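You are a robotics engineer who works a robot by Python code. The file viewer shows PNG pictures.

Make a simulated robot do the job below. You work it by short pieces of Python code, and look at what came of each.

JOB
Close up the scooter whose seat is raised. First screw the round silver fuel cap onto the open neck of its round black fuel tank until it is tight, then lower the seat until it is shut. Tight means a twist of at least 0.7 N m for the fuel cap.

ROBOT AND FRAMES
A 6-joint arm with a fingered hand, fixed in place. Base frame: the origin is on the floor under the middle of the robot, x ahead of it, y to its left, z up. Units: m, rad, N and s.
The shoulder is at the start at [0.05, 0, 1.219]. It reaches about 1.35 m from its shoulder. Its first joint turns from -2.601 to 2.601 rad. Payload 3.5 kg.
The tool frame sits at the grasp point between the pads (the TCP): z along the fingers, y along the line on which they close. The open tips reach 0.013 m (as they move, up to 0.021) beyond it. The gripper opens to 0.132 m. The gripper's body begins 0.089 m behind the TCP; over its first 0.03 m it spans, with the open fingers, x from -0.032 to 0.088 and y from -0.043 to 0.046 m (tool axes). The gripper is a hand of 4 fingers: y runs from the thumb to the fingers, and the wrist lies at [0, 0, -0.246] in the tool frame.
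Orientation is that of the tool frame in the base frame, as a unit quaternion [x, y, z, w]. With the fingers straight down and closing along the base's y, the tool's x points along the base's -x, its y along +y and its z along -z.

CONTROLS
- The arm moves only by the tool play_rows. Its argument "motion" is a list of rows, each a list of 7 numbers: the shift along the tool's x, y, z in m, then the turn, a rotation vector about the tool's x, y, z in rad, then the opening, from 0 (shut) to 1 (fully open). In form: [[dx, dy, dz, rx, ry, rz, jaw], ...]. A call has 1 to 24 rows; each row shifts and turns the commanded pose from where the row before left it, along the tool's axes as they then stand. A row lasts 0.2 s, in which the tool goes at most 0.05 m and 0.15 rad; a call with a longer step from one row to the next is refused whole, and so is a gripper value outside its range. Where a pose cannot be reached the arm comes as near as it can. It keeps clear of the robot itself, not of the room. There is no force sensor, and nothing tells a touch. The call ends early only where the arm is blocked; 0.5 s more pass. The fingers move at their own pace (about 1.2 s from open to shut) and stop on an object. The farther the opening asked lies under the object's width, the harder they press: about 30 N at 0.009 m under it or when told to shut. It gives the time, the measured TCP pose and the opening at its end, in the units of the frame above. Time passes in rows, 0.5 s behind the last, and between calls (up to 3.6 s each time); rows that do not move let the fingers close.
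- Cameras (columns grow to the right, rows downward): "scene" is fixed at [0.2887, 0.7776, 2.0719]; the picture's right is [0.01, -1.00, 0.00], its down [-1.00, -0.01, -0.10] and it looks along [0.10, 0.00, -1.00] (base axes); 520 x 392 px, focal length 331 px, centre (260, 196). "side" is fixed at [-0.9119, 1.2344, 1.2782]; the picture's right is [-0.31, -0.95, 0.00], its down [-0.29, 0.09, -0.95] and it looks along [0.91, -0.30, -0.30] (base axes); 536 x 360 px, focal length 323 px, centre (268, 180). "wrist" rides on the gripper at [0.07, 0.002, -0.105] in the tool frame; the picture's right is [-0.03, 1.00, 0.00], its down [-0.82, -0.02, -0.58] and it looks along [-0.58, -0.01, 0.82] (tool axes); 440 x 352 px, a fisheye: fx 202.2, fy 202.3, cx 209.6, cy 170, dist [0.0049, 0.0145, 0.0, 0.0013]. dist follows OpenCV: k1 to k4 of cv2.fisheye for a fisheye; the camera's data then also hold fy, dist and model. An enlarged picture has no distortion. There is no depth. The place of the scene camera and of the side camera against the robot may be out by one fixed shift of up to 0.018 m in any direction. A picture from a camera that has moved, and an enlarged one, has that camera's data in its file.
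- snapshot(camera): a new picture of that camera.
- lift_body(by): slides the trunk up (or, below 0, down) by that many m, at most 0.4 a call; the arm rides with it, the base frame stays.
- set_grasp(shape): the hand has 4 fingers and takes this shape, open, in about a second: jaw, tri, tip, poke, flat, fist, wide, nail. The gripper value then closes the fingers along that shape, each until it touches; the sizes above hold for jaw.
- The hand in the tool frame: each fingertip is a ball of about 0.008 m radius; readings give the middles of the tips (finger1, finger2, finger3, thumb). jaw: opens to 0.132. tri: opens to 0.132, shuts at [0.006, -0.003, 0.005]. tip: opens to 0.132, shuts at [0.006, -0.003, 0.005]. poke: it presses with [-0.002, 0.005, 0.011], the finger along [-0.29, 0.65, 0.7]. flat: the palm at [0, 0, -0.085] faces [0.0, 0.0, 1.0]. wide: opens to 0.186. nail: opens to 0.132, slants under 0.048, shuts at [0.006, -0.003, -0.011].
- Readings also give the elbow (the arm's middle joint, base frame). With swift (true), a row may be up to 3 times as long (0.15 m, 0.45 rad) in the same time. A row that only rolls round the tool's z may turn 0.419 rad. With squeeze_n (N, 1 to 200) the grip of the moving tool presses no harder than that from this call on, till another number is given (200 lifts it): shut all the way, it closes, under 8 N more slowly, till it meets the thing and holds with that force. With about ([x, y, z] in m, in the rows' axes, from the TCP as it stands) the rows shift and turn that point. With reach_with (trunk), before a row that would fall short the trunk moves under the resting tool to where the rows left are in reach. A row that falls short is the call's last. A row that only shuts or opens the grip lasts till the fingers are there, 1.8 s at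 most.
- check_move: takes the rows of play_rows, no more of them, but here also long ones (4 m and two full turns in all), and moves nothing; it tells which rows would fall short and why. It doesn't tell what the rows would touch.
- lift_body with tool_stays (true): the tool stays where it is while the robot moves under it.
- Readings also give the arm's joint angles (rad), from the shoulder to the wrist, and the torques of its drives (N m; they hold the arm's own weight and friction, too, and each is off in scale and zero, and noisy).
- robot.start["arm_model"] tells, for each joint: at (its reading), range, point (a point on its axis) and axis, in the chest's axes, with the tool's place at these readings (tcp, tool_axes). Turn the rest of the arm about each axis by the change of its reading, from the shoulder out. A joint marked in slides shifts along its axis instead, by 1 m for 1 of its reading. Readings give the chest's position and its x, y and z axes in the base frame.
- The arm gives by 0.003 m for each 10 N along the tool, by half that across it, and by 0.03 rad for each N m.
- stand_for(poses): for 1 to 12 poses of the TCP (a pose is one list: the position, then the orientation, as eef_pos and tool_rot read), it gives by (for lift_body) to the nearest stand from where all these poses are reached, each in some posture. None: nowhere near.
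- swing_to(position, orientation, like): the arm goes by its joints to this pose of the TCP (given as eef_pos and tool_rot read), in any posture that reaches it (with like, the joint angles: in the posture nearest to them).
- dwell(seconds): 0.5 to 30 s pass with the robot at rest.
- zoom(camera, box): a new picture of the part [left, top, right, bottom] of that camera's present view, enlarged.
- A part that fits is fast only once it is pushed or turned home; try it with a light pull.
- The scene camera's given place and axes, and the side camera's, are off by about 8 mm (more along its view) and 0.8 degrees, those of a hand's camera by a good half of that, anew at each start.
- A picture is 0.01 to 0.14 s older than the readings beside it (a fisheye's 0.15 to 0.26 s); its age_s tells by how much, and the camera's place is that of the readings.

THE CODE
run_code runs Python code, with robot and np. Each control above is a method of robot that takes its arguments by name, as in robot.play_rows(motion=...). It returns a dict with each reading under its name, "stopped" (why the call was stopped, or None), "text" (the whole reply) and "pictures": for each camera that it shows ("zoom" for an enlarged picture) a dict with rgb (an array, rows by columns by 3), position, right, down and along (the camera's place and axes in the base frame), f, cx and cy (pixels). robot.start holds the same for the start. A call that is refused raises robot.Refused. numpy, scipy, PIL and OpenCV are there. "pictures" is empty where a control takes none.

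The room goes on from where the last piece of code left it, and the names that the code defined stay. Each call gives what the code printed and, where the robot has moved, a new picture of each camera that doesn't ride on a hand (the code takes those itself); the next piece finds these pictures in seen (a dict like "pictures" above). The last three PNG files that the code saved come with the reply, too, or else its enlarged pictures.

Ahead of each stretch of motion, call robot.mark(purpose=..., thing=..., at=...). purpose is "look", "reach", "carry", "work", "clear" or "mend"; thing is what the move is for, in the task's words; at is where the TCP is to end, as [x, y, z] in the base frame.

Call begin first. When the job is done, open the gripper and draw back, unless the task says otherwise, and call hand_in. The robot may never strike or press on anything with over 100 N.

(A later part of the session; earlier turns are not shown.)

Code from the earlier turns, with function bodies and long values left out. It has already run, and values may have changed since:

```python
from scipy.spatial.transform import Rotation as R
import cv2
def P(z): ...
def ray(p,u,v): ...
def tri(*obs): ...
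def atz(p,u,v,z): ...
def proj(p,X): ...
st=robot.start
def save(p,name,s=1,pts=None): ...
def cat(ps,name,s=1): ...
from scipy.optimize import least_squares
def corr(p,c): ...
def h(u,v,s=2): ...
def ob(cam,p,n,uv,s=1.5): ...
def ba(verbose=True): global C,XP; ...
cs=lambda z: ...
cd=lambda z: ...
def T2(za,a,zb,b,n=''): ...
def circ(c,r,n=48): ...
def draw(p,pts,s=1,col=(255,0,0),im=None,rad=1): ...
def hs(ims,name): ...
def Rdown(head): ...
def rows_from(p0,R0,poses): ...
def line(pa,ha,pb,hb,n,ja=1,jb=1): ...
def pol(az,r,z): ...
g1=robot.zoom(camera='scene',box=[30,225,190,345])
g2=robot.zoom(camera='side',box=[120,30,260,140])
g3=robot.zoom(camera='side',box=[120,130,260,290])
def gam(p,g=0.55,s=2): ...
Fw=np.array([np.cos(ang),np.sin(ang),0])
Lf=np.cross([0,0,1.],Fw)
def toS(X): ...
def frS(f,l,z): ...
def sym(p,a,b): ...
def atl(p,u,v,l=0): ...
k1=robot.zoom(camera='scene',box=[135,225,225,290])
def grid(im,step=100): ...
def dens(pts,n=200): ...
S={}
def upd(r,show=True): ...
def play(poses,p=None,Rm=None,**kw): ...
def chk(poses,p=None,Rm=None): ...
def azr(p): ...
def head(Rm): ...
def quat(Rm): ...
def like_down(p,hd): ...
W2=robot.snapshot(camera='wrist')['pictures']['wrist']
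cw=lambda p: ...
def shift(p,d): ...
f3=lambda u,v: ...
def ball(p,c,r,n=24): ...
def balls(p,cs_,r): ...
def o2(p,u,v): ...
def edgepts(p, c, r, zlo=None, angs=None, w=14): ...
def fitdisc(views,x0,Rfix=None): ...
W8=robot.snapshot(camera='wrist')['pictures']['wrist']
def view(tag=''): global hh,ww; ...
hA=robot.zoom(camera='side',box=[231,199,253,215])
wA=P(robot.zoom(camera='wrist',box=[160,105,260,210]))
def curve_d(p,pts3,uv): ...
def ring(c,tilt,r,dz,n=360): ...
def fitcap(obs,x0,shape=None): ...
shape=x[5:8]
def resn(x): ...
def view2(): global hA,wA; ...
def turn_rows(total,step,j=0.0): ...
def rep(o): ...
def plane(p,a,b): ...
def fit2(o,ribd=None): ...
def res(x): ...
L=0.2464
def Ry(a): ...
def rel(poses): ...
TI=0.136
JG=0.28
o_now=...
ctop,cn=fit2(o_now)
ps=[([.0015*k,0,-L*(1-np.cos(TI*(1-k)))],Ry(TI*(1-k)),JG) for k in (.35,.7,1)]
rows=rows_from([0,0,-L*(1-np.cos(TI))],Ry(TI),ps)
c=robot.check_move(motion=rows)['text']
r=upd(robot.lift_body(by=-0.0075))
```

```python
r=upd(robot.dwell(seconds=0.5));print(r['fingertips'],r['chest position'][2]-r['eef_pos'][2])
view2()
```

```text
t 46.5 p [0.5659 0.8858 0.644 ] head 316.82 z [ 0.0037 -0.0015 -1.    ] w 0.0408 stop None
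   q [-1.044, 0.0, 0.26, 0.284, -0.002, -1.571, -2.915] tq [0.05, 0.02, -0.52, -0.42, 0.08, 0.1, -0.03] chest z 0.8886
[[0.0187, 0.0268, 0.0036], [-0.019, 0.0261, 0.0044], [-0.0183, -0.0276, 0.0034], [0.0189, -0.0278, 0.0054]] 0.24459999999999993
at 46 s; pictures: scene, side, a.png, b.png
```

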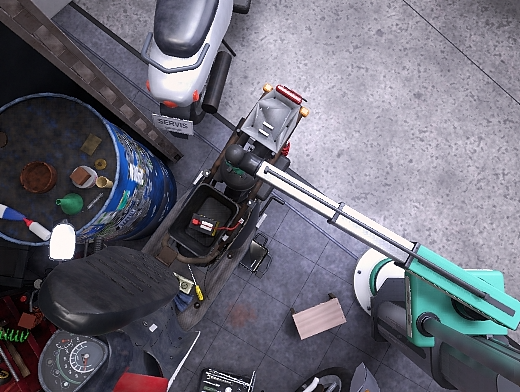

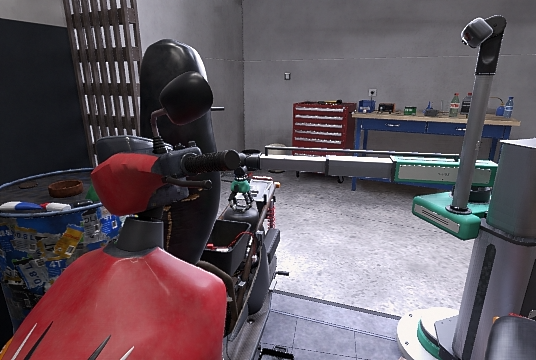

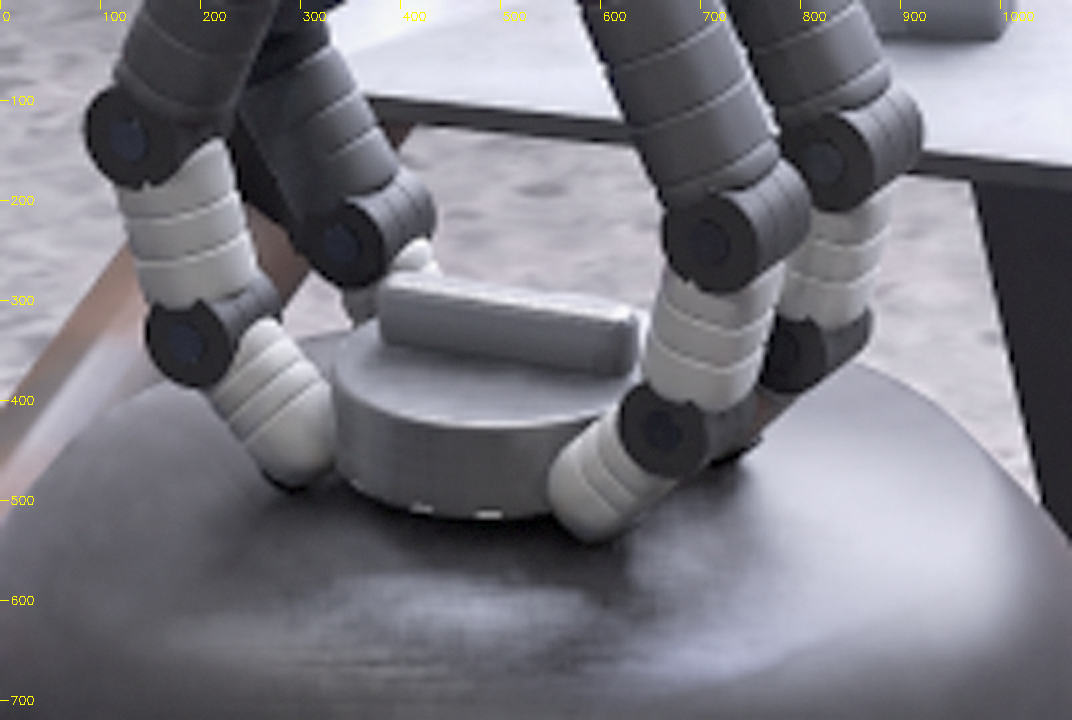

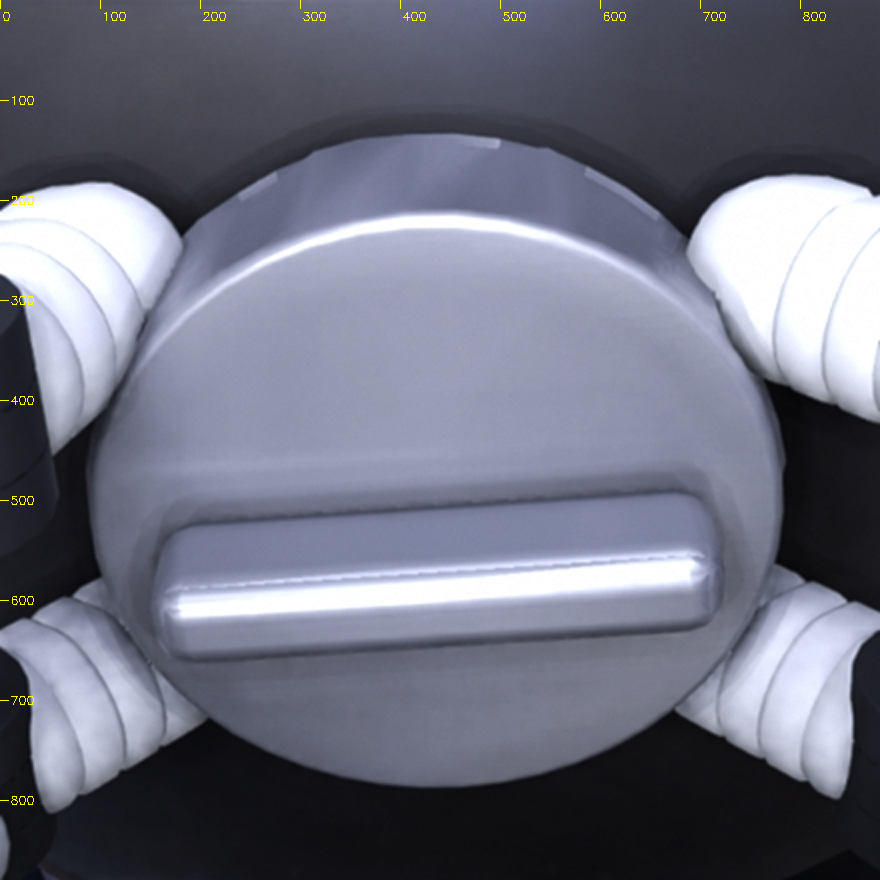

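```python
robot.mark(purpose='work',thing='fuel cap',at=[.5659,.8858,.643])
AB=[.0006,0,0]
def turn(a,j,step=.149):
    r=upd(robot.play_rows(motion=turn_rows(a,step,j),about=AB));print(r['fingertips'],'chest-tcp %.4f'%(r['chest position'][2]-r['eef_pos'][2]),[l for l in r['text'].split('\n') if 'reach' in l or 'allow' in l]);return r
r=turn(0.89,JG)
view2()
```

```text
t 48.1 p [0.5668 0.8856 0.643 ] head 266.11 z [-0.0026  0.0057 -1.    ] w 0.0408 stop None
   q [-1.042, 0.0, 0.262, 0.284, 0.007, -1.567, -2.032] tq [1.33, 0.05, 0.45, 0.55, -0.21, 0.12, 0.16] chest z 0.8891
[[0.0187, 0.0268, 0.0036], [-0.019, 0.0261, 0.0044], [-0.0183, -0.0276, 0.0034], [0.0186, -0.0275, 0.0048]] chest-tcp 0.2461 ["joints allow a turn about the tool's z of: [4.887, -0.873]"]
at 48 s; pictures: scene, side, a.png, b.png
```

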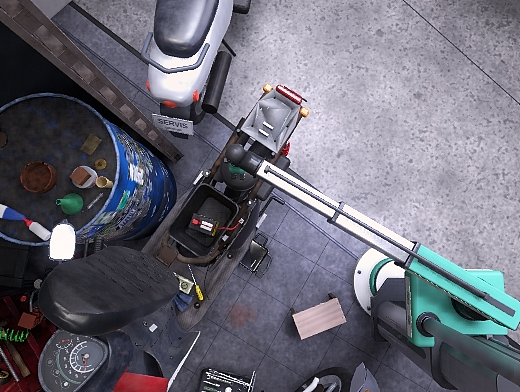

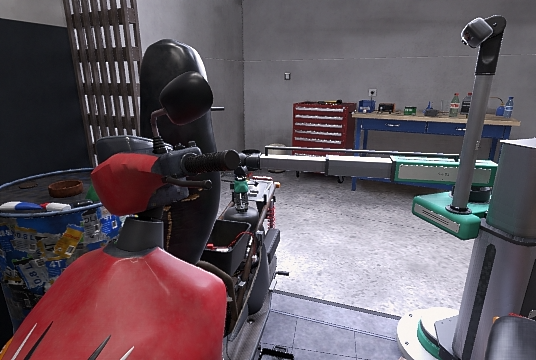

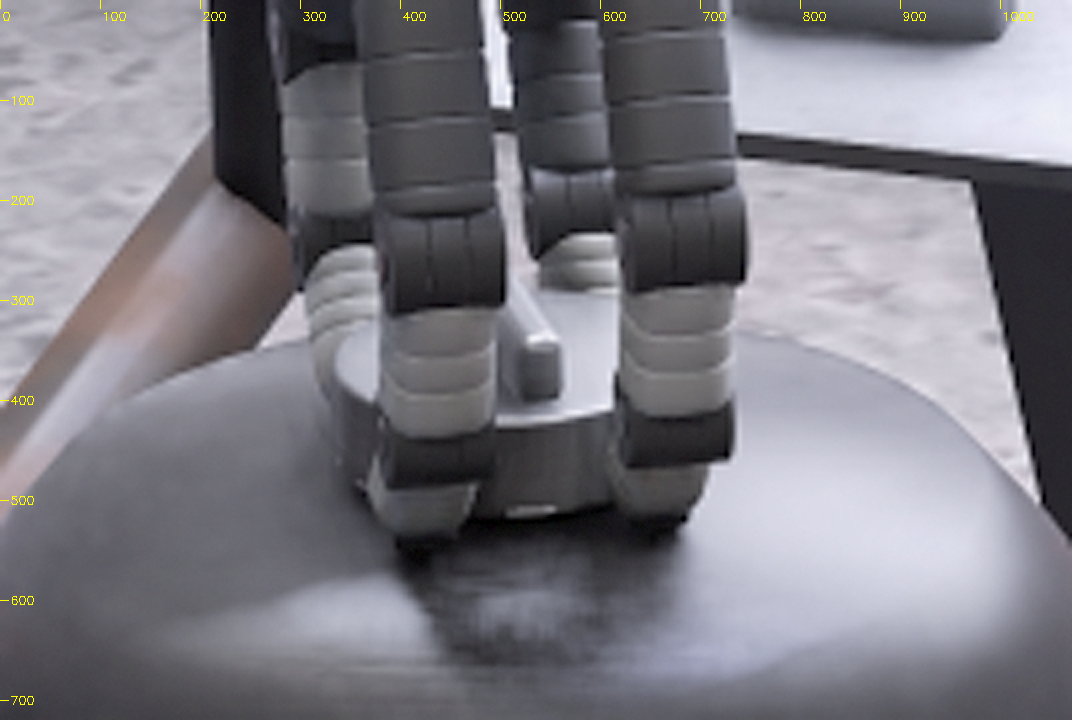

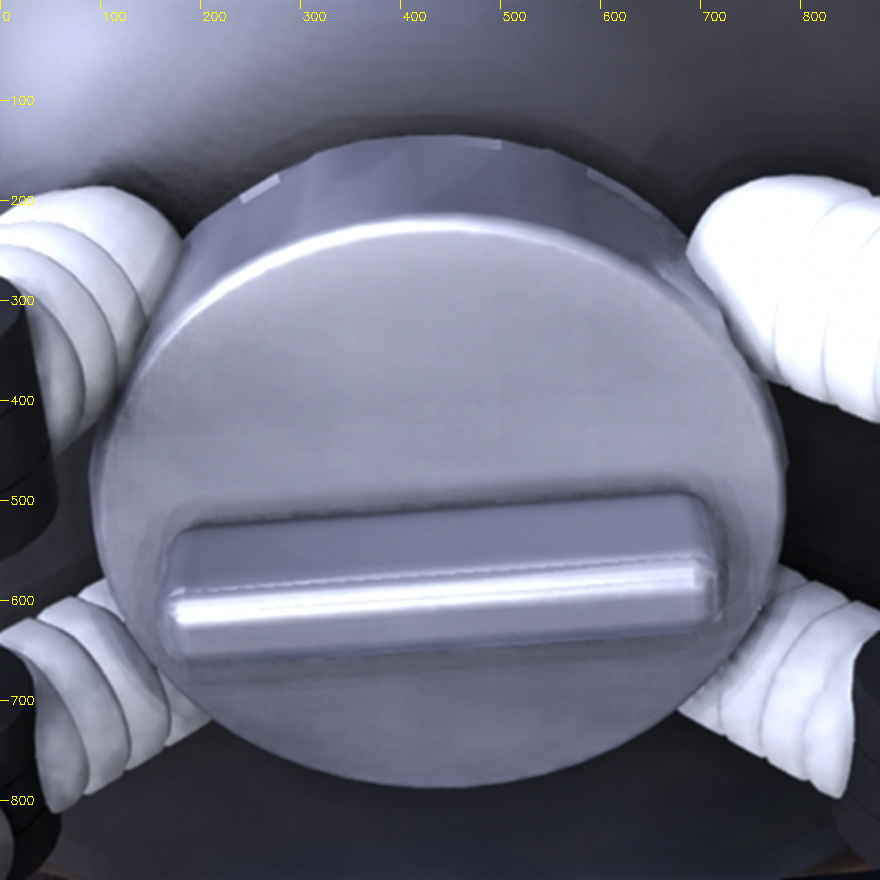

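```python
r=turn(1.78,JG)
view2()
```

```text
t 50.8 p [0.5668 0.8845 0.6426] head 164.60 z [ 0.0028  0.0057 -1.    ] w 0.0408 stop None
   q [-1.042, 0.0, 0.262, 0.283, 0.0, -1.566, -0.26] tq [-1.67, 0.05, -1.78, -1.92, 0.42, -0.53, 0.45] chest z 0.8891
[[0.0179, 0.0268, 0.0051], [-0.0179, 0.0265, 0.0054], [-0.0183, -0.0265, 0.0034], [0.019, -0.0285, 0.0055]] chest-tcp 0.2465 ["joints allow a turn about the tool's z of: [3.142, -2.618]"]
at 51 s; pictures: scene, side, a.png, b.png
```

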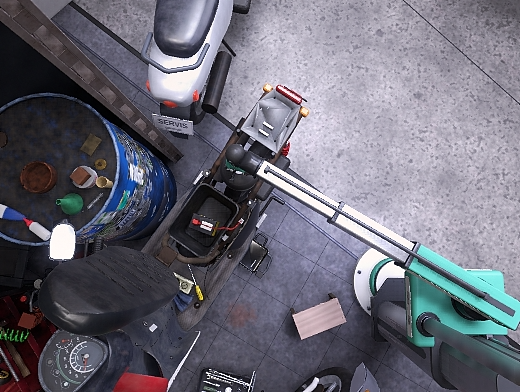

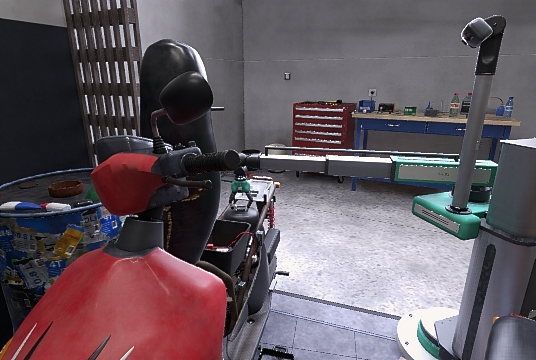

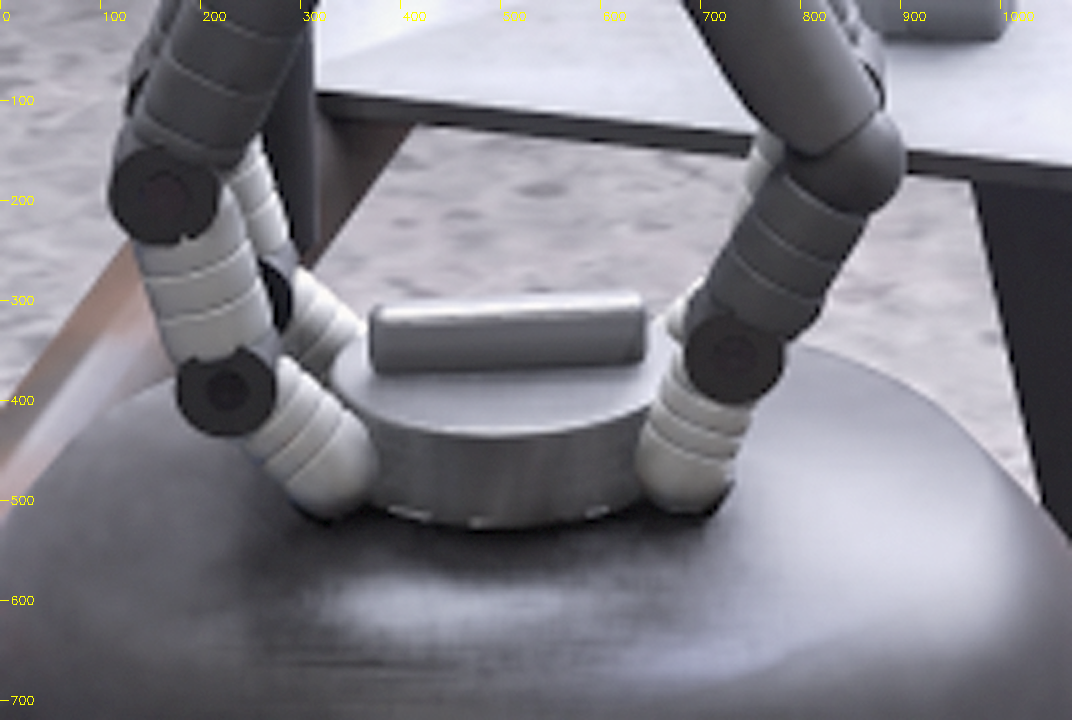

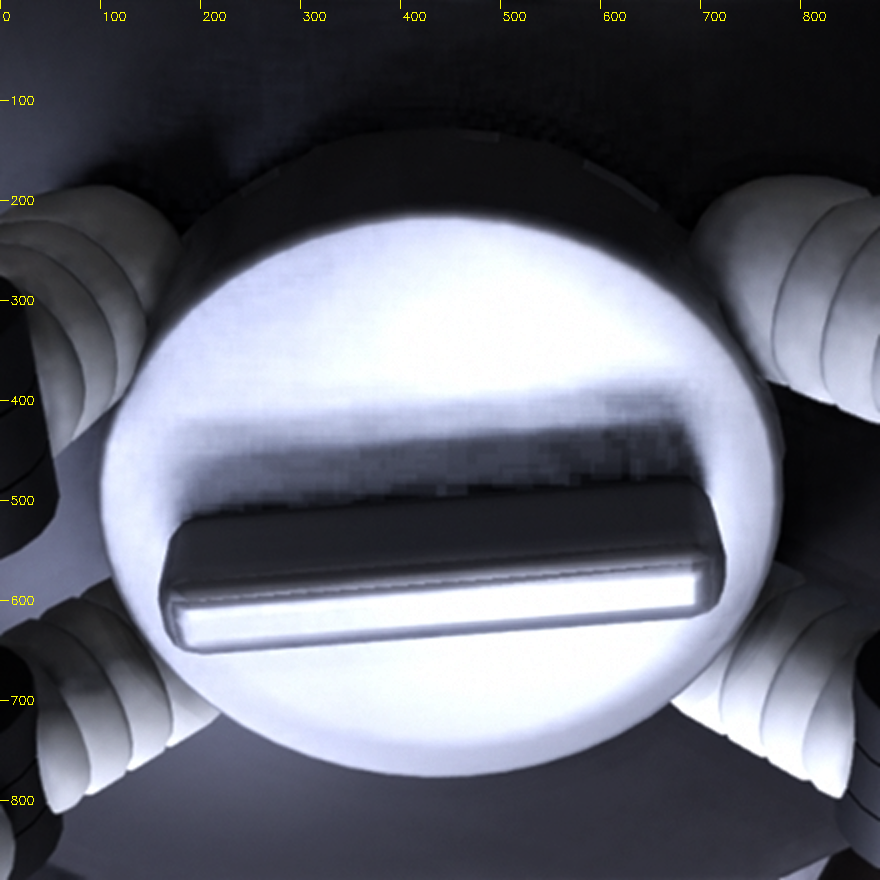

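```python
JG=0.25
r=turn(0.59,JG)
view2()
```

```text
t 52.0 p [0.5663 0.8852 0.642 ] head 131.23 z [ 0.0079  0.003  -1.    ] w 0.0401 stop None
   q [-1.044, 0.0, 0.262, 0.283, -0.005, -1.566, 0.325] tq [0.12, 0.05, 0.07, -0.11, 0.24, -0.18, 0.57] chest z 0.889
[[0.0182, 0.0265, 0.0043], [-0.0176, 0.0259, 0.0031], [-0.0183, -0.0265, 0.0034], [0.0192, -0.0261, 0.0037]] chest-tcp 0.2470 ["joints allow a turn about the tool's z of: [2.618, -3.316]"]
at 52 s; pictures: scene, side, a.png, b.png
```

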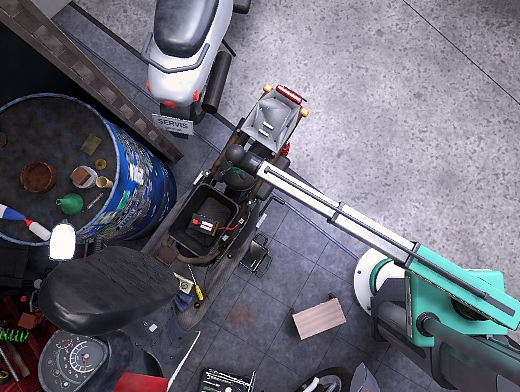

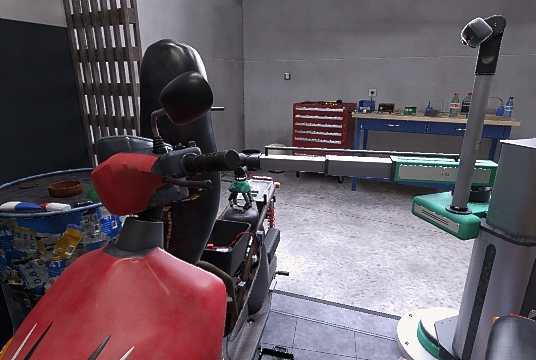

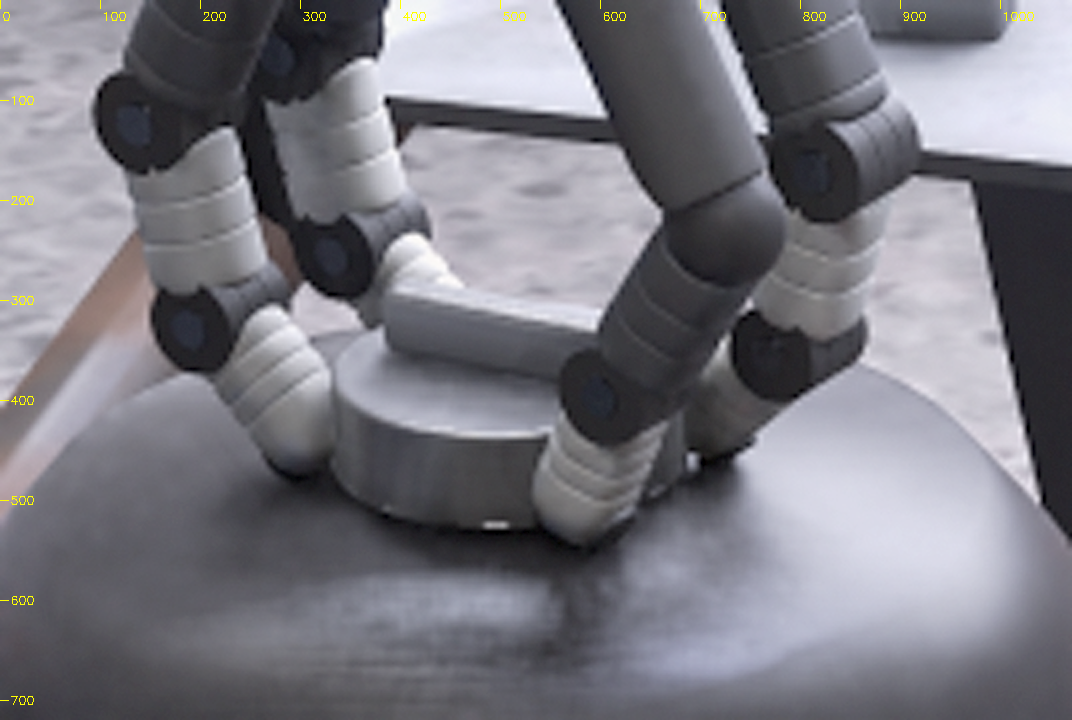

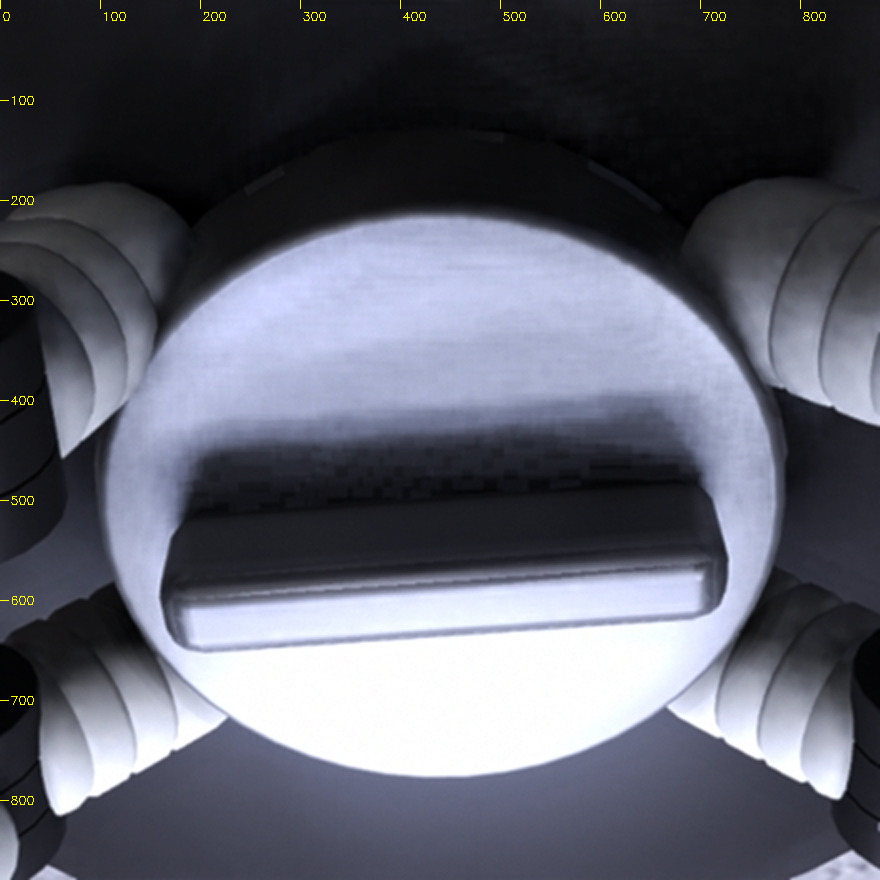

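```python
r=turn(1.19,JG)
view2()
```

```text
t 54.0 p [0.564  0.8807 0.6433] head 65.09 z [ 0.0028 -0.0006 -1.    ] w 0.0405 stop None
   q [-1.044, 0.0, 0.26, 0.281, -0.003, -1.573, 1.478] tq [-1.77, 0.03, 9.2, 9.82, 0.84, 2.58, 1.86] chest z 0.889
[[0.0179, 0.0286, 0.0037], [-0.0181, 0.0231, 0.0047], [-0.0182, -0.0224, 0.004], [0.0173, -0.029, 0.0048]] chest-tcp 0.2457 ["joints allow a turn about the tool's z of: [1.396, -4.538]"]
at 54 s; pictures: scene, side, a.png, b.png
```

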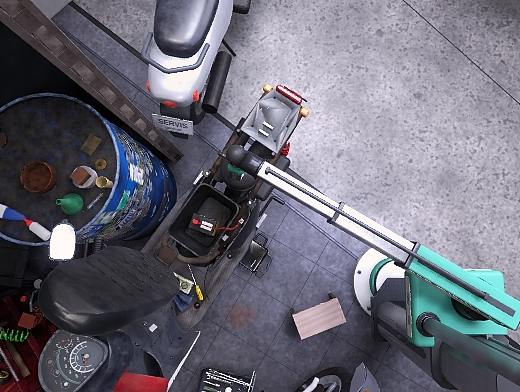

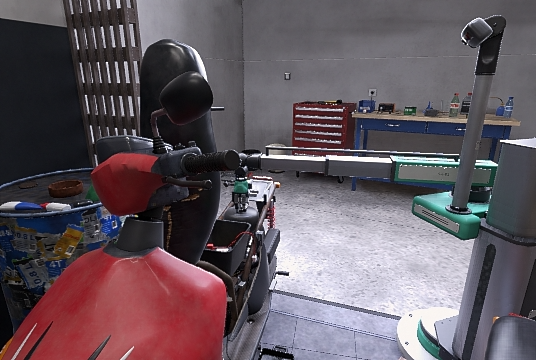

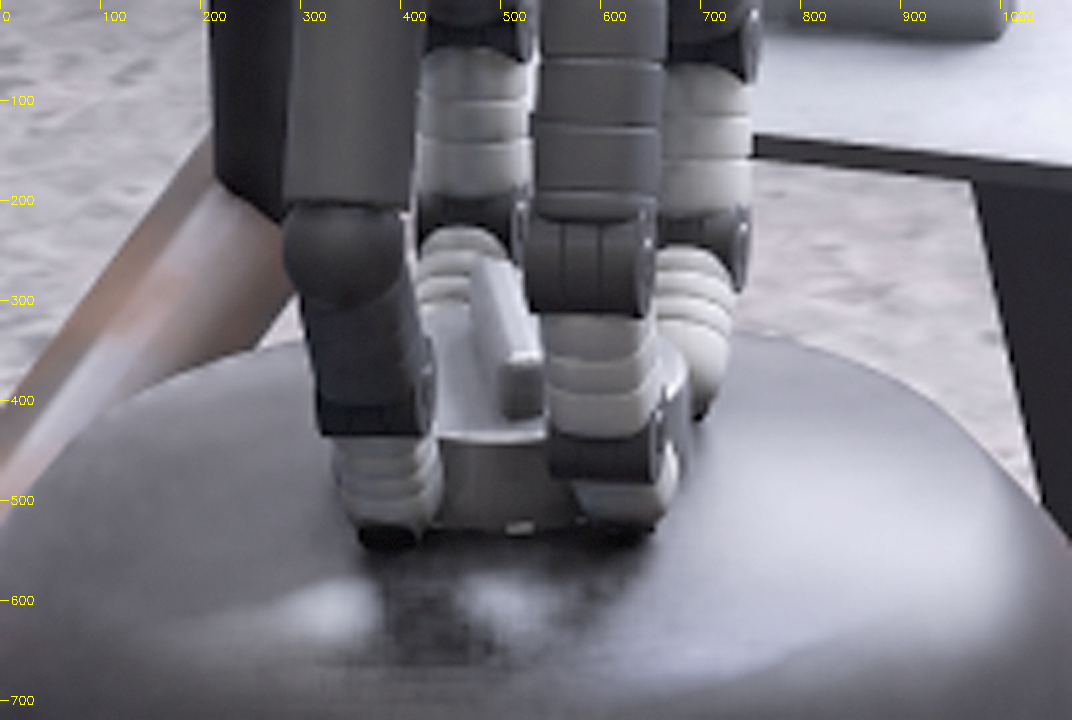

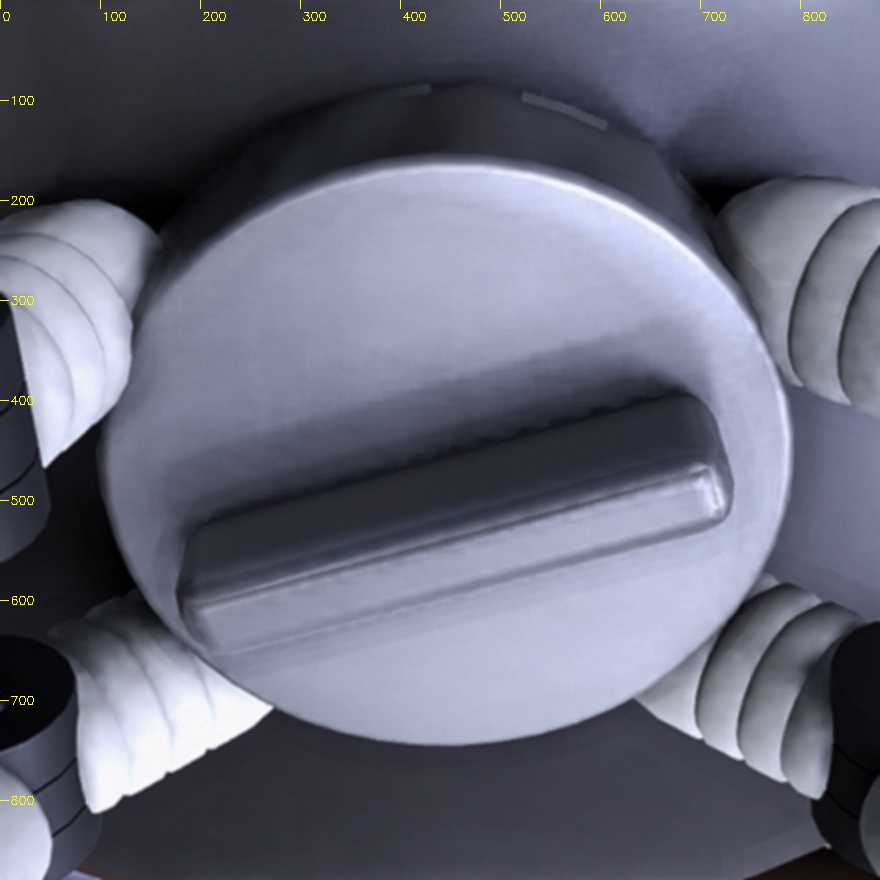

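```python
neck=np.array([0.5662,0.8853,0.6436]);O=np.array([neck[0],neck[1],0])
G=cs(g1);A=cs(k1);Wc=cw(W2)
print('cams',toS(G['position']),toS(cd(g2)['position']),toS(Wc['position']),'robot',toS([.05,0,0]))
for k in ('postL','postR','bo1','bo2','hA','hB','tab'): print(k,toS(XP[k]))
a=cv2.resize(W2['rgb'][130:280,170:300].astype(np.uint8),None,fx=6,fy=6,interpolation=cv2.INTER_CUBIC)
b=cv2.resize(W8['rgb'][190:280,170:300].astype(np.uint8),None,fx=6,fy=6,interpolation=cv2.INTER_CUBIC)
gm=lambda im,g:(255*(im/255.)**g).astype(np.uint8)
hs([grid(gm(a,.6)),grid(gm(b,.6))],'a.png')
```

```text
cams [0.1755 0.2391 2.0565] [1.4287 0.5211 1.2615] [0.5029 0.2774 1.0851] robot [-0.06   1.023  0.   ]
postL [-0.128  -0.0898  0.6796]
postR [-0.1279  0.09    0.6787]
bo1 [-0.1875 -0.0168  0.6587]
bo2 [-0.2217  0.018   0.6663]
hA [-0.3375 -0.0433  0.6726]
hB [-0.3374  0.0465  0.6722]
tab [0.0949 0.1173 0.571 ]
at 54 s; pictures: a.png
```

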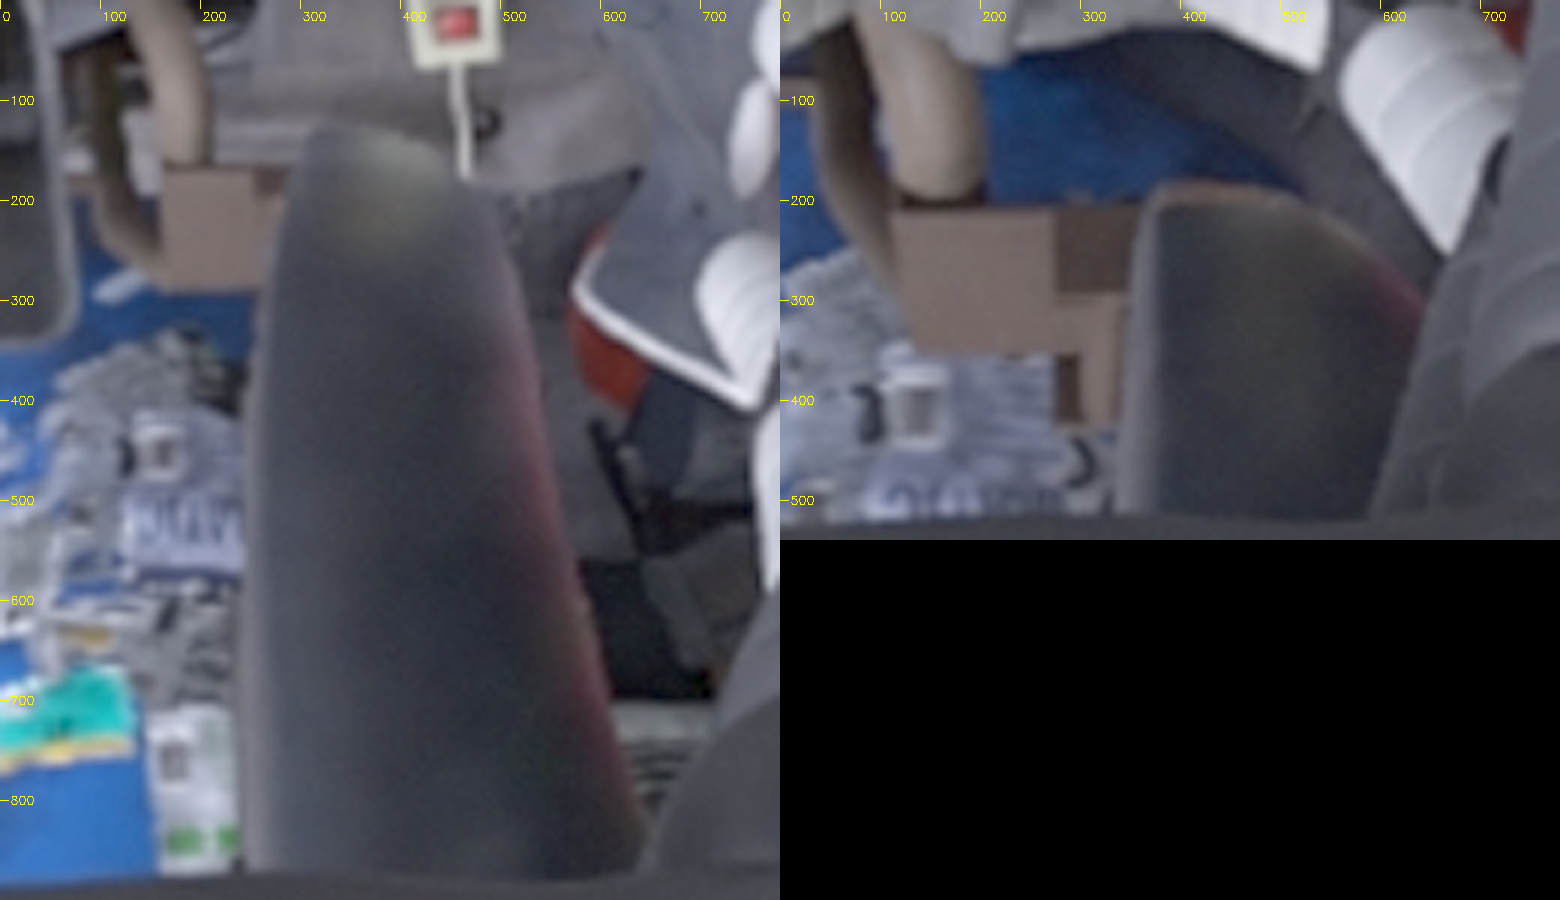

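```python
f2=lambda u,v:(170+(u+.5)/6-.5,130+(v+.5)/6-.5)
for a,b in (((497,350),(160,168)),((345,253),(163,292))):
    X,e=tri((A,*h(*a)),(Wc,*f2(*b)));print('bracket',toS(X),e[0])
for z in (.62,.63,.64): print('hinge ends',z,toS(atz(A,*h(385,487),z)),toS(atz(A,*h(243,388),z)))
print('underside / top side, from the wrist view, at l=.06 and 0')
for u,v in [(300,140),(260,280),(240,420),(237,600),(240,860),(470,180),(525,300),(560,480),(600,680),(650,850)]:
    print((u,v),atl(Wc,*f2(u,v),.07),atl(Wc,*f2(u,v),0.0))
def atf(p,u,v,f):
    o,d=ray(p,u,v);t=(f-(o-O)@Fw)/(d@Fw);return toS(o+t*d)
D2=cd(g2);D3=cd(g3)
print('side view, left edge (robot side)')
for p,u,v in [(D2,400,58),(D2,480,78),(D2,570,128),(D2,620,215),(D2,650,340),(D2,675,530),(D2,697,715),(D3,655,100),(D3,674,230),(D3,665,350),(D3,635,450),(D3,600,540),(D3,570,600)]:
    print(atf(p,*h(u,v),.535),atf(p,*h(u,v),.56))
print('side view, right edge')
for p,u,v in [(D2,260,110),(D2,220,220),(D2,208,400),(D2,210,680)]:
    print(atf(p,*h(u,v),.57),atf(p,*h(u,v),.60))
print('scene: underside outline')
for u,v in [(257,573),(450,575),(560,568),(700,525),(850,475),(965,425),(965,380),(935,310),(155,497),(120,360),(190,260),(380,205),(520,140),(640,155),(760,185)]:
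    print((u,v),atf(G,*h(u,v),.52),atf(G,*h(u,v),.53))
print('ribs')
for a,b in [((671,455),(369,238)),((731,429),(453,230)),((786,404),(527,218)),((836,376),(595,203)),((879,354),(652,192)),((911,344),(697,190)),((937,337),(736,192))]:
    print(atf(G,*h(*a),.515),atf(G,*h(*b),.515))
```

```text
bracket [ 0.4548 -0.0127  0.6143] 0.0017594431790836083
bracket [ 0.4542 -0.0774  0.6245] 0.00010410010728331289
hinge ends 0.62 [ 0.5161 -0.0159  0.62  ] [ 0.5163 -0.0807  0.62  ]
hinge ends 0.63 [ 0.5137 -0.0141  0.63  ] [ 0.514  -0.0785  0.63  ]
hinge ends 0.64 [ 0.5113 -0.0124  0.64  ] [ 0.5116 -0.0762  0.64  ]
underside / top side, from the wrist view, at l=.06 and 0
(300, 140) [0.5158 0.07   0.7336] [ 0.5201 -0.      0.615 ]
(260, 280) [0.5017 0.07   0.8111] [ 0.5014 -0.      0.7186]
(240, 420) [0.4964 0.07   0.8682] [ 0.4942 -0.      0.7949]
(237, 600) [0.4961 0.07   0.9242] [0.4938 0.     0.8699]
(240, 860) [0.4971 0.07   0.9858] [0.4952 0.     0.9523]
(470, 180) [0.5695 0.07   0.7601] [0.5919 0.     0.6504]
(525, 300) [0.5758 0.07   0.8226] [0.6004 0.     0.734 ]
(560, 480) [0.5722 0.07   0.8917] [ 0.5955 -0.      0.8264]
(600, 680) [0.5704 0.07   0.9489] [ 0.5931 -0.      0.9029]
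(650, 850) [0.5729 0.07   0.9887] [ 0.5966 -0.      0.9562]
side view, left edge (robot side)
[ 0.535  -0.0089  1.3716] [0.56   0.006  1.3685]
[0.535  0.0291 1.3625] [0.56   0.0428 1.3597]
[0.535  0.0702 1.3415] [0.56   0.0829 1.3393]
[0.535  0.0914 1.306 ] [0.56   0.1034 1.3048]
[0.535  0.1024 1.2542] [0.56   0.1141 1.2544]
[0.535  0.1096 1.1724] [0.56   0.1211 1.1749]
[0.535  0.1159 1.0888] [0.56   0.1272 1.0936]
[0.535  0.1198 1.0492] [0.56   0.131  1.0551]
[0.535  0.1293 0.9576] [0.56   0.1403 0.9661]
[0.535  0.1181 0.8666] [0.56   0.1294 0.8777]
[0.535  0.0902 0.7844] [0.56   0.1023 0.7977]
[0.535 0.057 0.705] [0.56   0.07   0.7206]
[0.535  0.0281 0.6486] [0.56   0.0419 0.6657]
side view, right edge
[ 0.57   -0.0574  1.3486] [ 0.6    -0.0372  1.3456]
[ 0.57   -0.0831  1.3045] [ 0.6   -0.062  1.303]
[ 0.57   -0.0995  1.2282] [ 0.6    -0.0778  1.2293]
[ 0.57   -0.1157  1.1008] [ 0.6    -0.0935  1.1064]
scene: underside outline
(257, 573) [0.52   0.0104 1.381 ] [0.53   0.0038 1.3614]
(450, 575) [0.52   0.0408 1.3102] [0.53   0.0351 1.2886]
(560, 568) [0.52   0.0583 1.2577] [0.53   0.053  1.2345]
(700, 525) [0.52   0.0715 1.1513] [0.53   0.0666 1.1251]
(850, 475) [0.52   0.0886 0.9956] [0.53   0.0842 0.9648]
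(965, 425) [0.52   0.1006 0.8152] [0.53   0.0966 0.7791]
(965, 380) [0.52   0.0767 0.7381] [0.53   0.072  0.6998]
(935, 310) [0.52   0.0231 0.6422] [0.53   0.0169 0.6012]
(155, 497) [ 0.52   -0.0296  1.3805] [ 0.53   -0.0374  1.3609]
(120, 360) [ 0.52   -0.089   1.3245] [ 0.53   -0.0985  1.3032]
(190, 260) [ 0.52   -0.1319  1.2306] [ 0.53   -0.1427  1.2067]
(380, 205) [ 0.52   -0.1485  1.0675] [ 0.53   -0.1597  1.0388]
(520, 140) [ 0.52   -0.1862  0.8626] [ 0.53   -0.1986  0.8279]
(640, 155) [ 0.52   -0.162   0.7465] [ 0.53   -0.1737  0.7085]
(760, 185) [ 0.52   -0.1186  0.6386] [ 0.53   -0.129   0.5975]
ribs
[0.515  0.0387 1.1217] [ 0.515  -0.1228  1.1214]
[0.515  0.04   1.0539] [ 0.515  -0.1191  1.0536]
[0.515  0.0407 0.9809] [ 0.515  -0.1189  0.979 ]
[0.515  0.0387 0.897 ] [ 0.515  -0.1216  0.8942]
[0.515  0.0378 0.8169] [ 0.515  -0.123   0.8147]
[0.515  0.041  0.7611] [ 0.515  -0.1185  0.756 ]
[0.515  0.0446 0.714 ] [ 0.515  -0.111   0.7078]
at 54 s; pictures: none, as the robot has not moved
```

```python
am=st['arm_model']
def fk(q,cz):
    T=np.eye(4)
    for i in range(7):
        a=np.array(am['axis'][i],float);dq=q[i]-am['at'][i]
        if np.linalg.norm(a)<.5: continue
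        a/=np.linalg.norm(a);M=np.eye(4)
        if am['slides'][i]: M[:3,3]=a*dq
        else:
            M[:3,:3]=R.from_rotvec(a*dq).as_matrix();pt=np.array(am['point'][i]);M[:3,3]=pt-M[:3,:3]@pt
        T=T@M
    return T[:3,:3]@am['tcp']+T[:3,3]+[0,0,cz],T[:3,:3]@np.array(am['tool_axes']).T
def ik(p,Rm,q0):
    def res(x):
        pp,RR=fk([x[0],0,x[1]/2,x[1]/2,x[2],x[3],x[4]],x[5]);return np.r_[pp-p,R.from_matrix(RR.T@Rm).as_rotvec()*.3]
    s=least_squares(res,[q0[0],q0[2]+q0[3],q0[4],q0[5],q0[6],1.0]);x=s.x
    return np.array([x[0],0,x[1]/2,x[1]/2,x[2],x[3],x[4]]),x[5],np.linalg.norm(s.fun)
print(fk(S['r']['joint angles'],.889),S['p'])
HF,HZ,NM=0.515,0.625,0.025;UP=np.array([0,0,1.])
def seatpose(th,s,l,phi,roll=0,sx=1,n=None):
    n=NM if n is None else n
    t=np.radians(th);u=-np.sin(t)*Fw+np.cos(t)*UP;v=np.cos(t)*Fw+np.sin(t)*UP
    p=frS(HF,l,HZ)+s*u+n*v
    t=np.radians(th+roll);u=-np.sin(t)*Fw+np.cos(t)*UP;v=np.cos(t)*Fw+np.sin(t)*UP
    z=-Lf*np.cos(np.radians(phi))+u*np.sin(np.radians(phi));y=-v*sx;return p,np.stack([np.cross(y,z),y,z],1)
handpts=np.array([[x,y,z] for x in(-.03,.03) for y,z in((.082,.01),(-.082,.01),(.065,-.045),(-.065,-.045),(.046,-.1),(-.046,-.1))]+[[.09,0,-.1],[-.055,0,-.12],[0,0,-.246]])
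def seatgap(pts):
    s=toS(pts);d=np.maximum(np.maximum([.495,-.17,.6]-s,s-[.6,.125,1.39]),0);return np.linalg.norm(d,axis=1).min()
qn=np.array(S['r']['joint angles'])
for sx in (1,-1):
  p,Rm=seatpose(0,.42,.18,20,sx=sx)
  for g in ([-1.75,0,.2,.2,-2,-.8,0],[-1.75,0,.2,.2,2,-.8,0],[-1.75,0,.2,.2,2,-.8,2.5],[-1.75,0,.2,.2,-1.1,.8,0],[-1.75,0,.2,.2,1.1,.8,0]):
    q,cz,e=ik(p,Rm,g)
    gaps=[];zs=[];dev=[]
    pa_=fk(qn,cz)[0]
    for t in np.linspace(0,1,21):
        pp,RR=fk(qn+(q-qn)*t,cz);pts=pp+handpts@RR.T;gaps.append(seatgap(pts));zs.append(pts[:,2].min());dev.append(np.linalg.norm(np.cross(pp-pa_,(p-pa_)/np.linalg.norm(p-pa_))))
    print(sx,q,round(cz,3),round(e,4),'gap',round(min(gaps),3),'zmin',round(min(zs),3),'dev',round(max(dev),3))
```

```text
(array([0.5638, 0.8818, 0.6426]), array([[ 0.4205,  0.9073,  0.0016],
       [ 0.9073, -0.4205, -0.0035],
       [-0.0025,  0.0029, -1.    ]])) [0.564  0.8807 0.6433]
1 [-1.7603  0.      0.1883  0.1883 -2.0499 -0.8356 -2.8063] 0.961 0.0 gap 0.0 zmin 0.69 dev 0.071
1 [-1.7603  0.      0.1883  0.1883  1.0914  0.8356  0.3355] 0.961 0.0 gap 0.0 zmin 0.7 dev 0.186
1 [-1.7603  0.      0.1883  0.1883  4.2333 -0.8356  3.4769] 0.961 0.0 gap 0.0 zmin 0.692 dev 0.124
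1 [-1.7603  0.      0.1883  0.1883  1.0914  0.8356  0.3355] 0.961 0.0 gap 0.0 zmin 0.7 dev 0.186
1 [-1.7603  0.      0.1883  0.1883  1.0914  0.8356  0.3355] 0.961 0.0 gap 0.0 zmin 0.7 dev 0.186
-1 [-1.7603  0.      0.1883  0.1883 -2.0499 -0.8356  0.3353] 0.961 0.0 gap 0.0 zmin 0.691 dev 0.071
-1 [-1.7603  0.      0.1883  0.1883  4.2332 -0.8356  0.3353] 0.961 0.0 gap 0.0 zmin 0.691 dev 0.124
-1 [-1.7603  0.      0.1883  0.1883  4.2332 -0.8356  0.3353] 0.961 0.0 gap 0.0 zmin 0.691 dev 0.124
-1 [-1.7603  0.      0.1883  0.1883 -2.0499 -0.8356  0.3353] 0.961 0.0 gap 0.0 zmin 0.691 dev 0.071
-1 [-1.7602  0.      0.1883  0.1883  1.0914  0.8356 -2.8061] 0.961 0.0 gap 0.0 zmin 0.701 dev 0.186
at 54 s; pictures: none, as the robot has not moved
```

```python
qn=np.array(S['r']['joint angles']);qn[6]=1.535
for g in ([-1.75,0,.2,.2,-2,-.8,-2.8],[-1.75,0,.2,.2,1.1,.8,0.3]):
  for l in (.2,.24,.28,.32):
    p,Rm=seatpose(0,.42,l,20)
    q,cz,e=ik(p,Rm,g);gaps=[];zs=[];dev=[];pa_=fk(qn,cz)[0];pl=0;pv=pa_
    for t in np.linspace(0,1,31):
        pp,RR=fk(qn+(q-qn)*t,cz);pts=pp+handpts@RR.T;gaps.append(seatgap(pts));zs.append(pts[:,2].min());dev.append(np.linalg.norm(np.cross(pp-pa_,(p-pa_)/np.linalg.norm(p-pa_))));pl+=np.linalg.norm(pp-pv);pv=pp
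    print(l,q,round(cz,3),'gap',round(min(gaps),3),np.argmin(gaps),'zmin',round(min(zs),3),'dev',round(max(dev),3),'len',round(pl,2))
  q=np.array(g)
  from scipy.optimize import brentq
  def sweep(th,thE=56.,zw=.961):
      phi=20-14*min(1,(th/thE))**2
      s=brentq(lambda s:(seatpose(th,s,.055,phi)[0]-L*seatpose(th,s,.055,phi)[1][:,2])[2]-zw,.2,1.5)
      return s,phi
  for th in (0,10,20,30,40,50,56):
      s,phi=sweep(th);p,Rm=seatpose(th,s,.055,phi,roll=14*(th/56)**4);q,cz,e=ik(p,Rm,q);print('  ',th,round(s,3),round(phi,1),q,round(cz,3))
```

```text
0.2 [-1.7769  0.      0.1812  0.1812 -2.0431 -0.8504 -2.8165] 0.961 gap 0.0 26 zmin 0.69 dev 0.068 len 0.68
0.24 [-1.8119  0.      0.1674  0.1674 -2.0298 -0.8816 -2.8371] 0.961 gap 0.008 26 zmin 0.69 dev 0.063 len 0.69
0.28 [-1.8492  0.      0.1541  0.1541 -2.0168 -0.9152 -2.858 ] 0.961 gap 0.022 25 zmin 0.69 dev 0.059 len 0.71
0.32 [-1.8891  0.      0.1415  0.1415 -2.0042 -0.9513 -2.8791] 0.961 gap 0.048 24 zmin 0.69 dev 0.057 len 0.72
   0 0.42 20.0 [-1.668   0.      0.2349  0.2349 -2.0934 -0.7546 -2.7442] 0.961
   10 0.419 19.6 [-1.6185  0.      0.2166  0.2166 -2.0694 -0.7602 -2.5806] 0.961
   20 0.425 18.2 [-1.5631  0.      0.1983  0.1983 -2.0188 -0.7435 -2.4315] 0.961
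   30 0.441 16.0 [-1.4965  0.      0.1793  0.1793 -1.9476 -0.6948 -2.2852] 0.962
   40 0.472 12.9 [-1.4081  0.      0.1591  0.1591 -1.86   -0.5996 -2.1263] 0.963
   50 0.531 8.8 [-1.2752  0.      0.1381  0.1381 -1.7621 -0.4301 -1.9342] 0.966
   56 0.59 6 [-1.1548  0.      0.1267  0.1267 -1.7043 -0.2711 -1.7894] 0.967
0.2 [-1.7769  0.      0.1812  0.1812  1.0982  0.8504  0.3253] 0.961 gap 0.0 13 zmin 0.699 dev 0.191 len 0.82
0.24 [-1.8118  0.      0.1674  0.1674  1.1115  0.8816  0.3047] 0.961 gap 0.0 13 zmin 0.699 dev 0.202 len 0.85
0.28 [-1.8492  0.      0.1541  0.1541  1.1245  0.9152  0.2838] 0.961 gap 0.0 12 zmin 0.699 dev 0.213 len 0.88
0.32 [-1.8891  0.      0.1415  0.1415  1.1371  0.9513  0.2626] 0.961 gap 0.0 12 zmin 0.699 dev 0.225 len 0.91
   0 0.42 20.0 [-1.668   0.      0.2349  0.2349  1.0479  0.7546  0.3976] 0.961
   10 0.419 19.6 [-1.6185  0.      0.2166  0.2166  1.0719  0.7603  0.5612] 0.961
   20 0.425 18.2 [-1.5631  0.      0.1983  0.1983  1.1225  0.7436  0.7103] 0.961
   30 0.441 16.0 [-1.4965  0.      0.1793  0.1793  1.1937  0.6948  0.8566] 0.962
   40 0.472 12.9 [-1.4081  0.      0.1591  0.1591  1.2813  0.5996  1.0156] 0.963
   50 0.531 8.8 [-1.2752  0.      0.1381  0.1381  1.379   0.4302  1.2079] 0.966
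   56 0.59 6 [-1.1548  0.      0.1267  0.1267  1.4366  0.2712  1.3529] 0.967
at 54 s; pictures: none, as the robot has not moved
```

```python
robot.mark(purpose='clear',thing='fuel cap',at=[.566,.885,.715])
r=upd(robot.play_rows(motion=[[0,0,0,0,0,0,.9]]))
r=upd(robot.lift_body(by=0.072))
hA=robot.zoom(camera='side',box=[225,190,259,218]);wA=P(robot.zoom(camera='wrist',box=[150,70,270,190]))
ct=np.array([.5662,.8853,.6445]);cp=np.vstack([circ(ct,.0279),circ(ct-[0,0,.015],.0281)])
hs([grid(draw(cd(hA),cp,2,im=gam(P(hA),.7)))],'a.png');hs([grid(gam(wA,.8))],'b.png')
qn=np.array(r['joint angles'])
for n_,l in ((-.01,.28),(-.01,.30),(-.03,.27),(-.05,.26)):
    p,Rm=seatpose(0,.42,l,20,n=n_)
    q,cz,e=ik(p,Rm,[-1.75,0,.2,.2,-2,-.8,-2.8])
    print(n_,l,q,cz,min(seatgap(pp+handpts@RR.T) for pp,RR in (fk(qn+(q-qn)*t,cz) for t in np.linspace(0,1,41))))
```

```text
t 55.9 p [0.5656 0.8856 0.6425] head 61.85 z [-0.0007 -0.0027 -1.    ] w 0.1199 stop None
   q [-1.044, 0.0, 0.264, 0.283, 0.0, -1.573, 1.534] tq [0.02, 0.04, -0.03, 0.34, 0.02, 0.02, 0.0] chest z 0.8898
t 57.3 p [0.564  0.8851 0.7137] head 61.85 z [-0.0034 -0.0021 -1.    ] w 0.1195 stop None
   q [-1.044, 0.0, 0.264, 0.283, 0.002, -1.573, 1.534] tq [0.2, 0.05, 0.08, 0.26, 0.03, 0.02, 0.01] chest z 0.9602
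-0.01 0.28 [-1.8194  0.      0.141   0.141  -2.0271 -0.8884 -2.8414] 0.9607518612330764 0.03974082388436491
-0.01 0.3 [-1.8392  0.      0.1344  0.1344 -2.0201 -0.9062 -2.8525] 0.960751930427247 0.054182823329558136
-0.03 0.27 [-1.7918  0.      0.1371  0.1371 -2.0373 -0.8636 -2.8254] 0.9607517556545183 0.046064677364702655
-0.05 0.26 [-1.7636  0.      0.1335  0.1335 -2.0485 -0.8385 -2.8084] 0.9607516360585278 0.05028705227746263
at 57 s; pictures: scene, side, a.png, b.png
```

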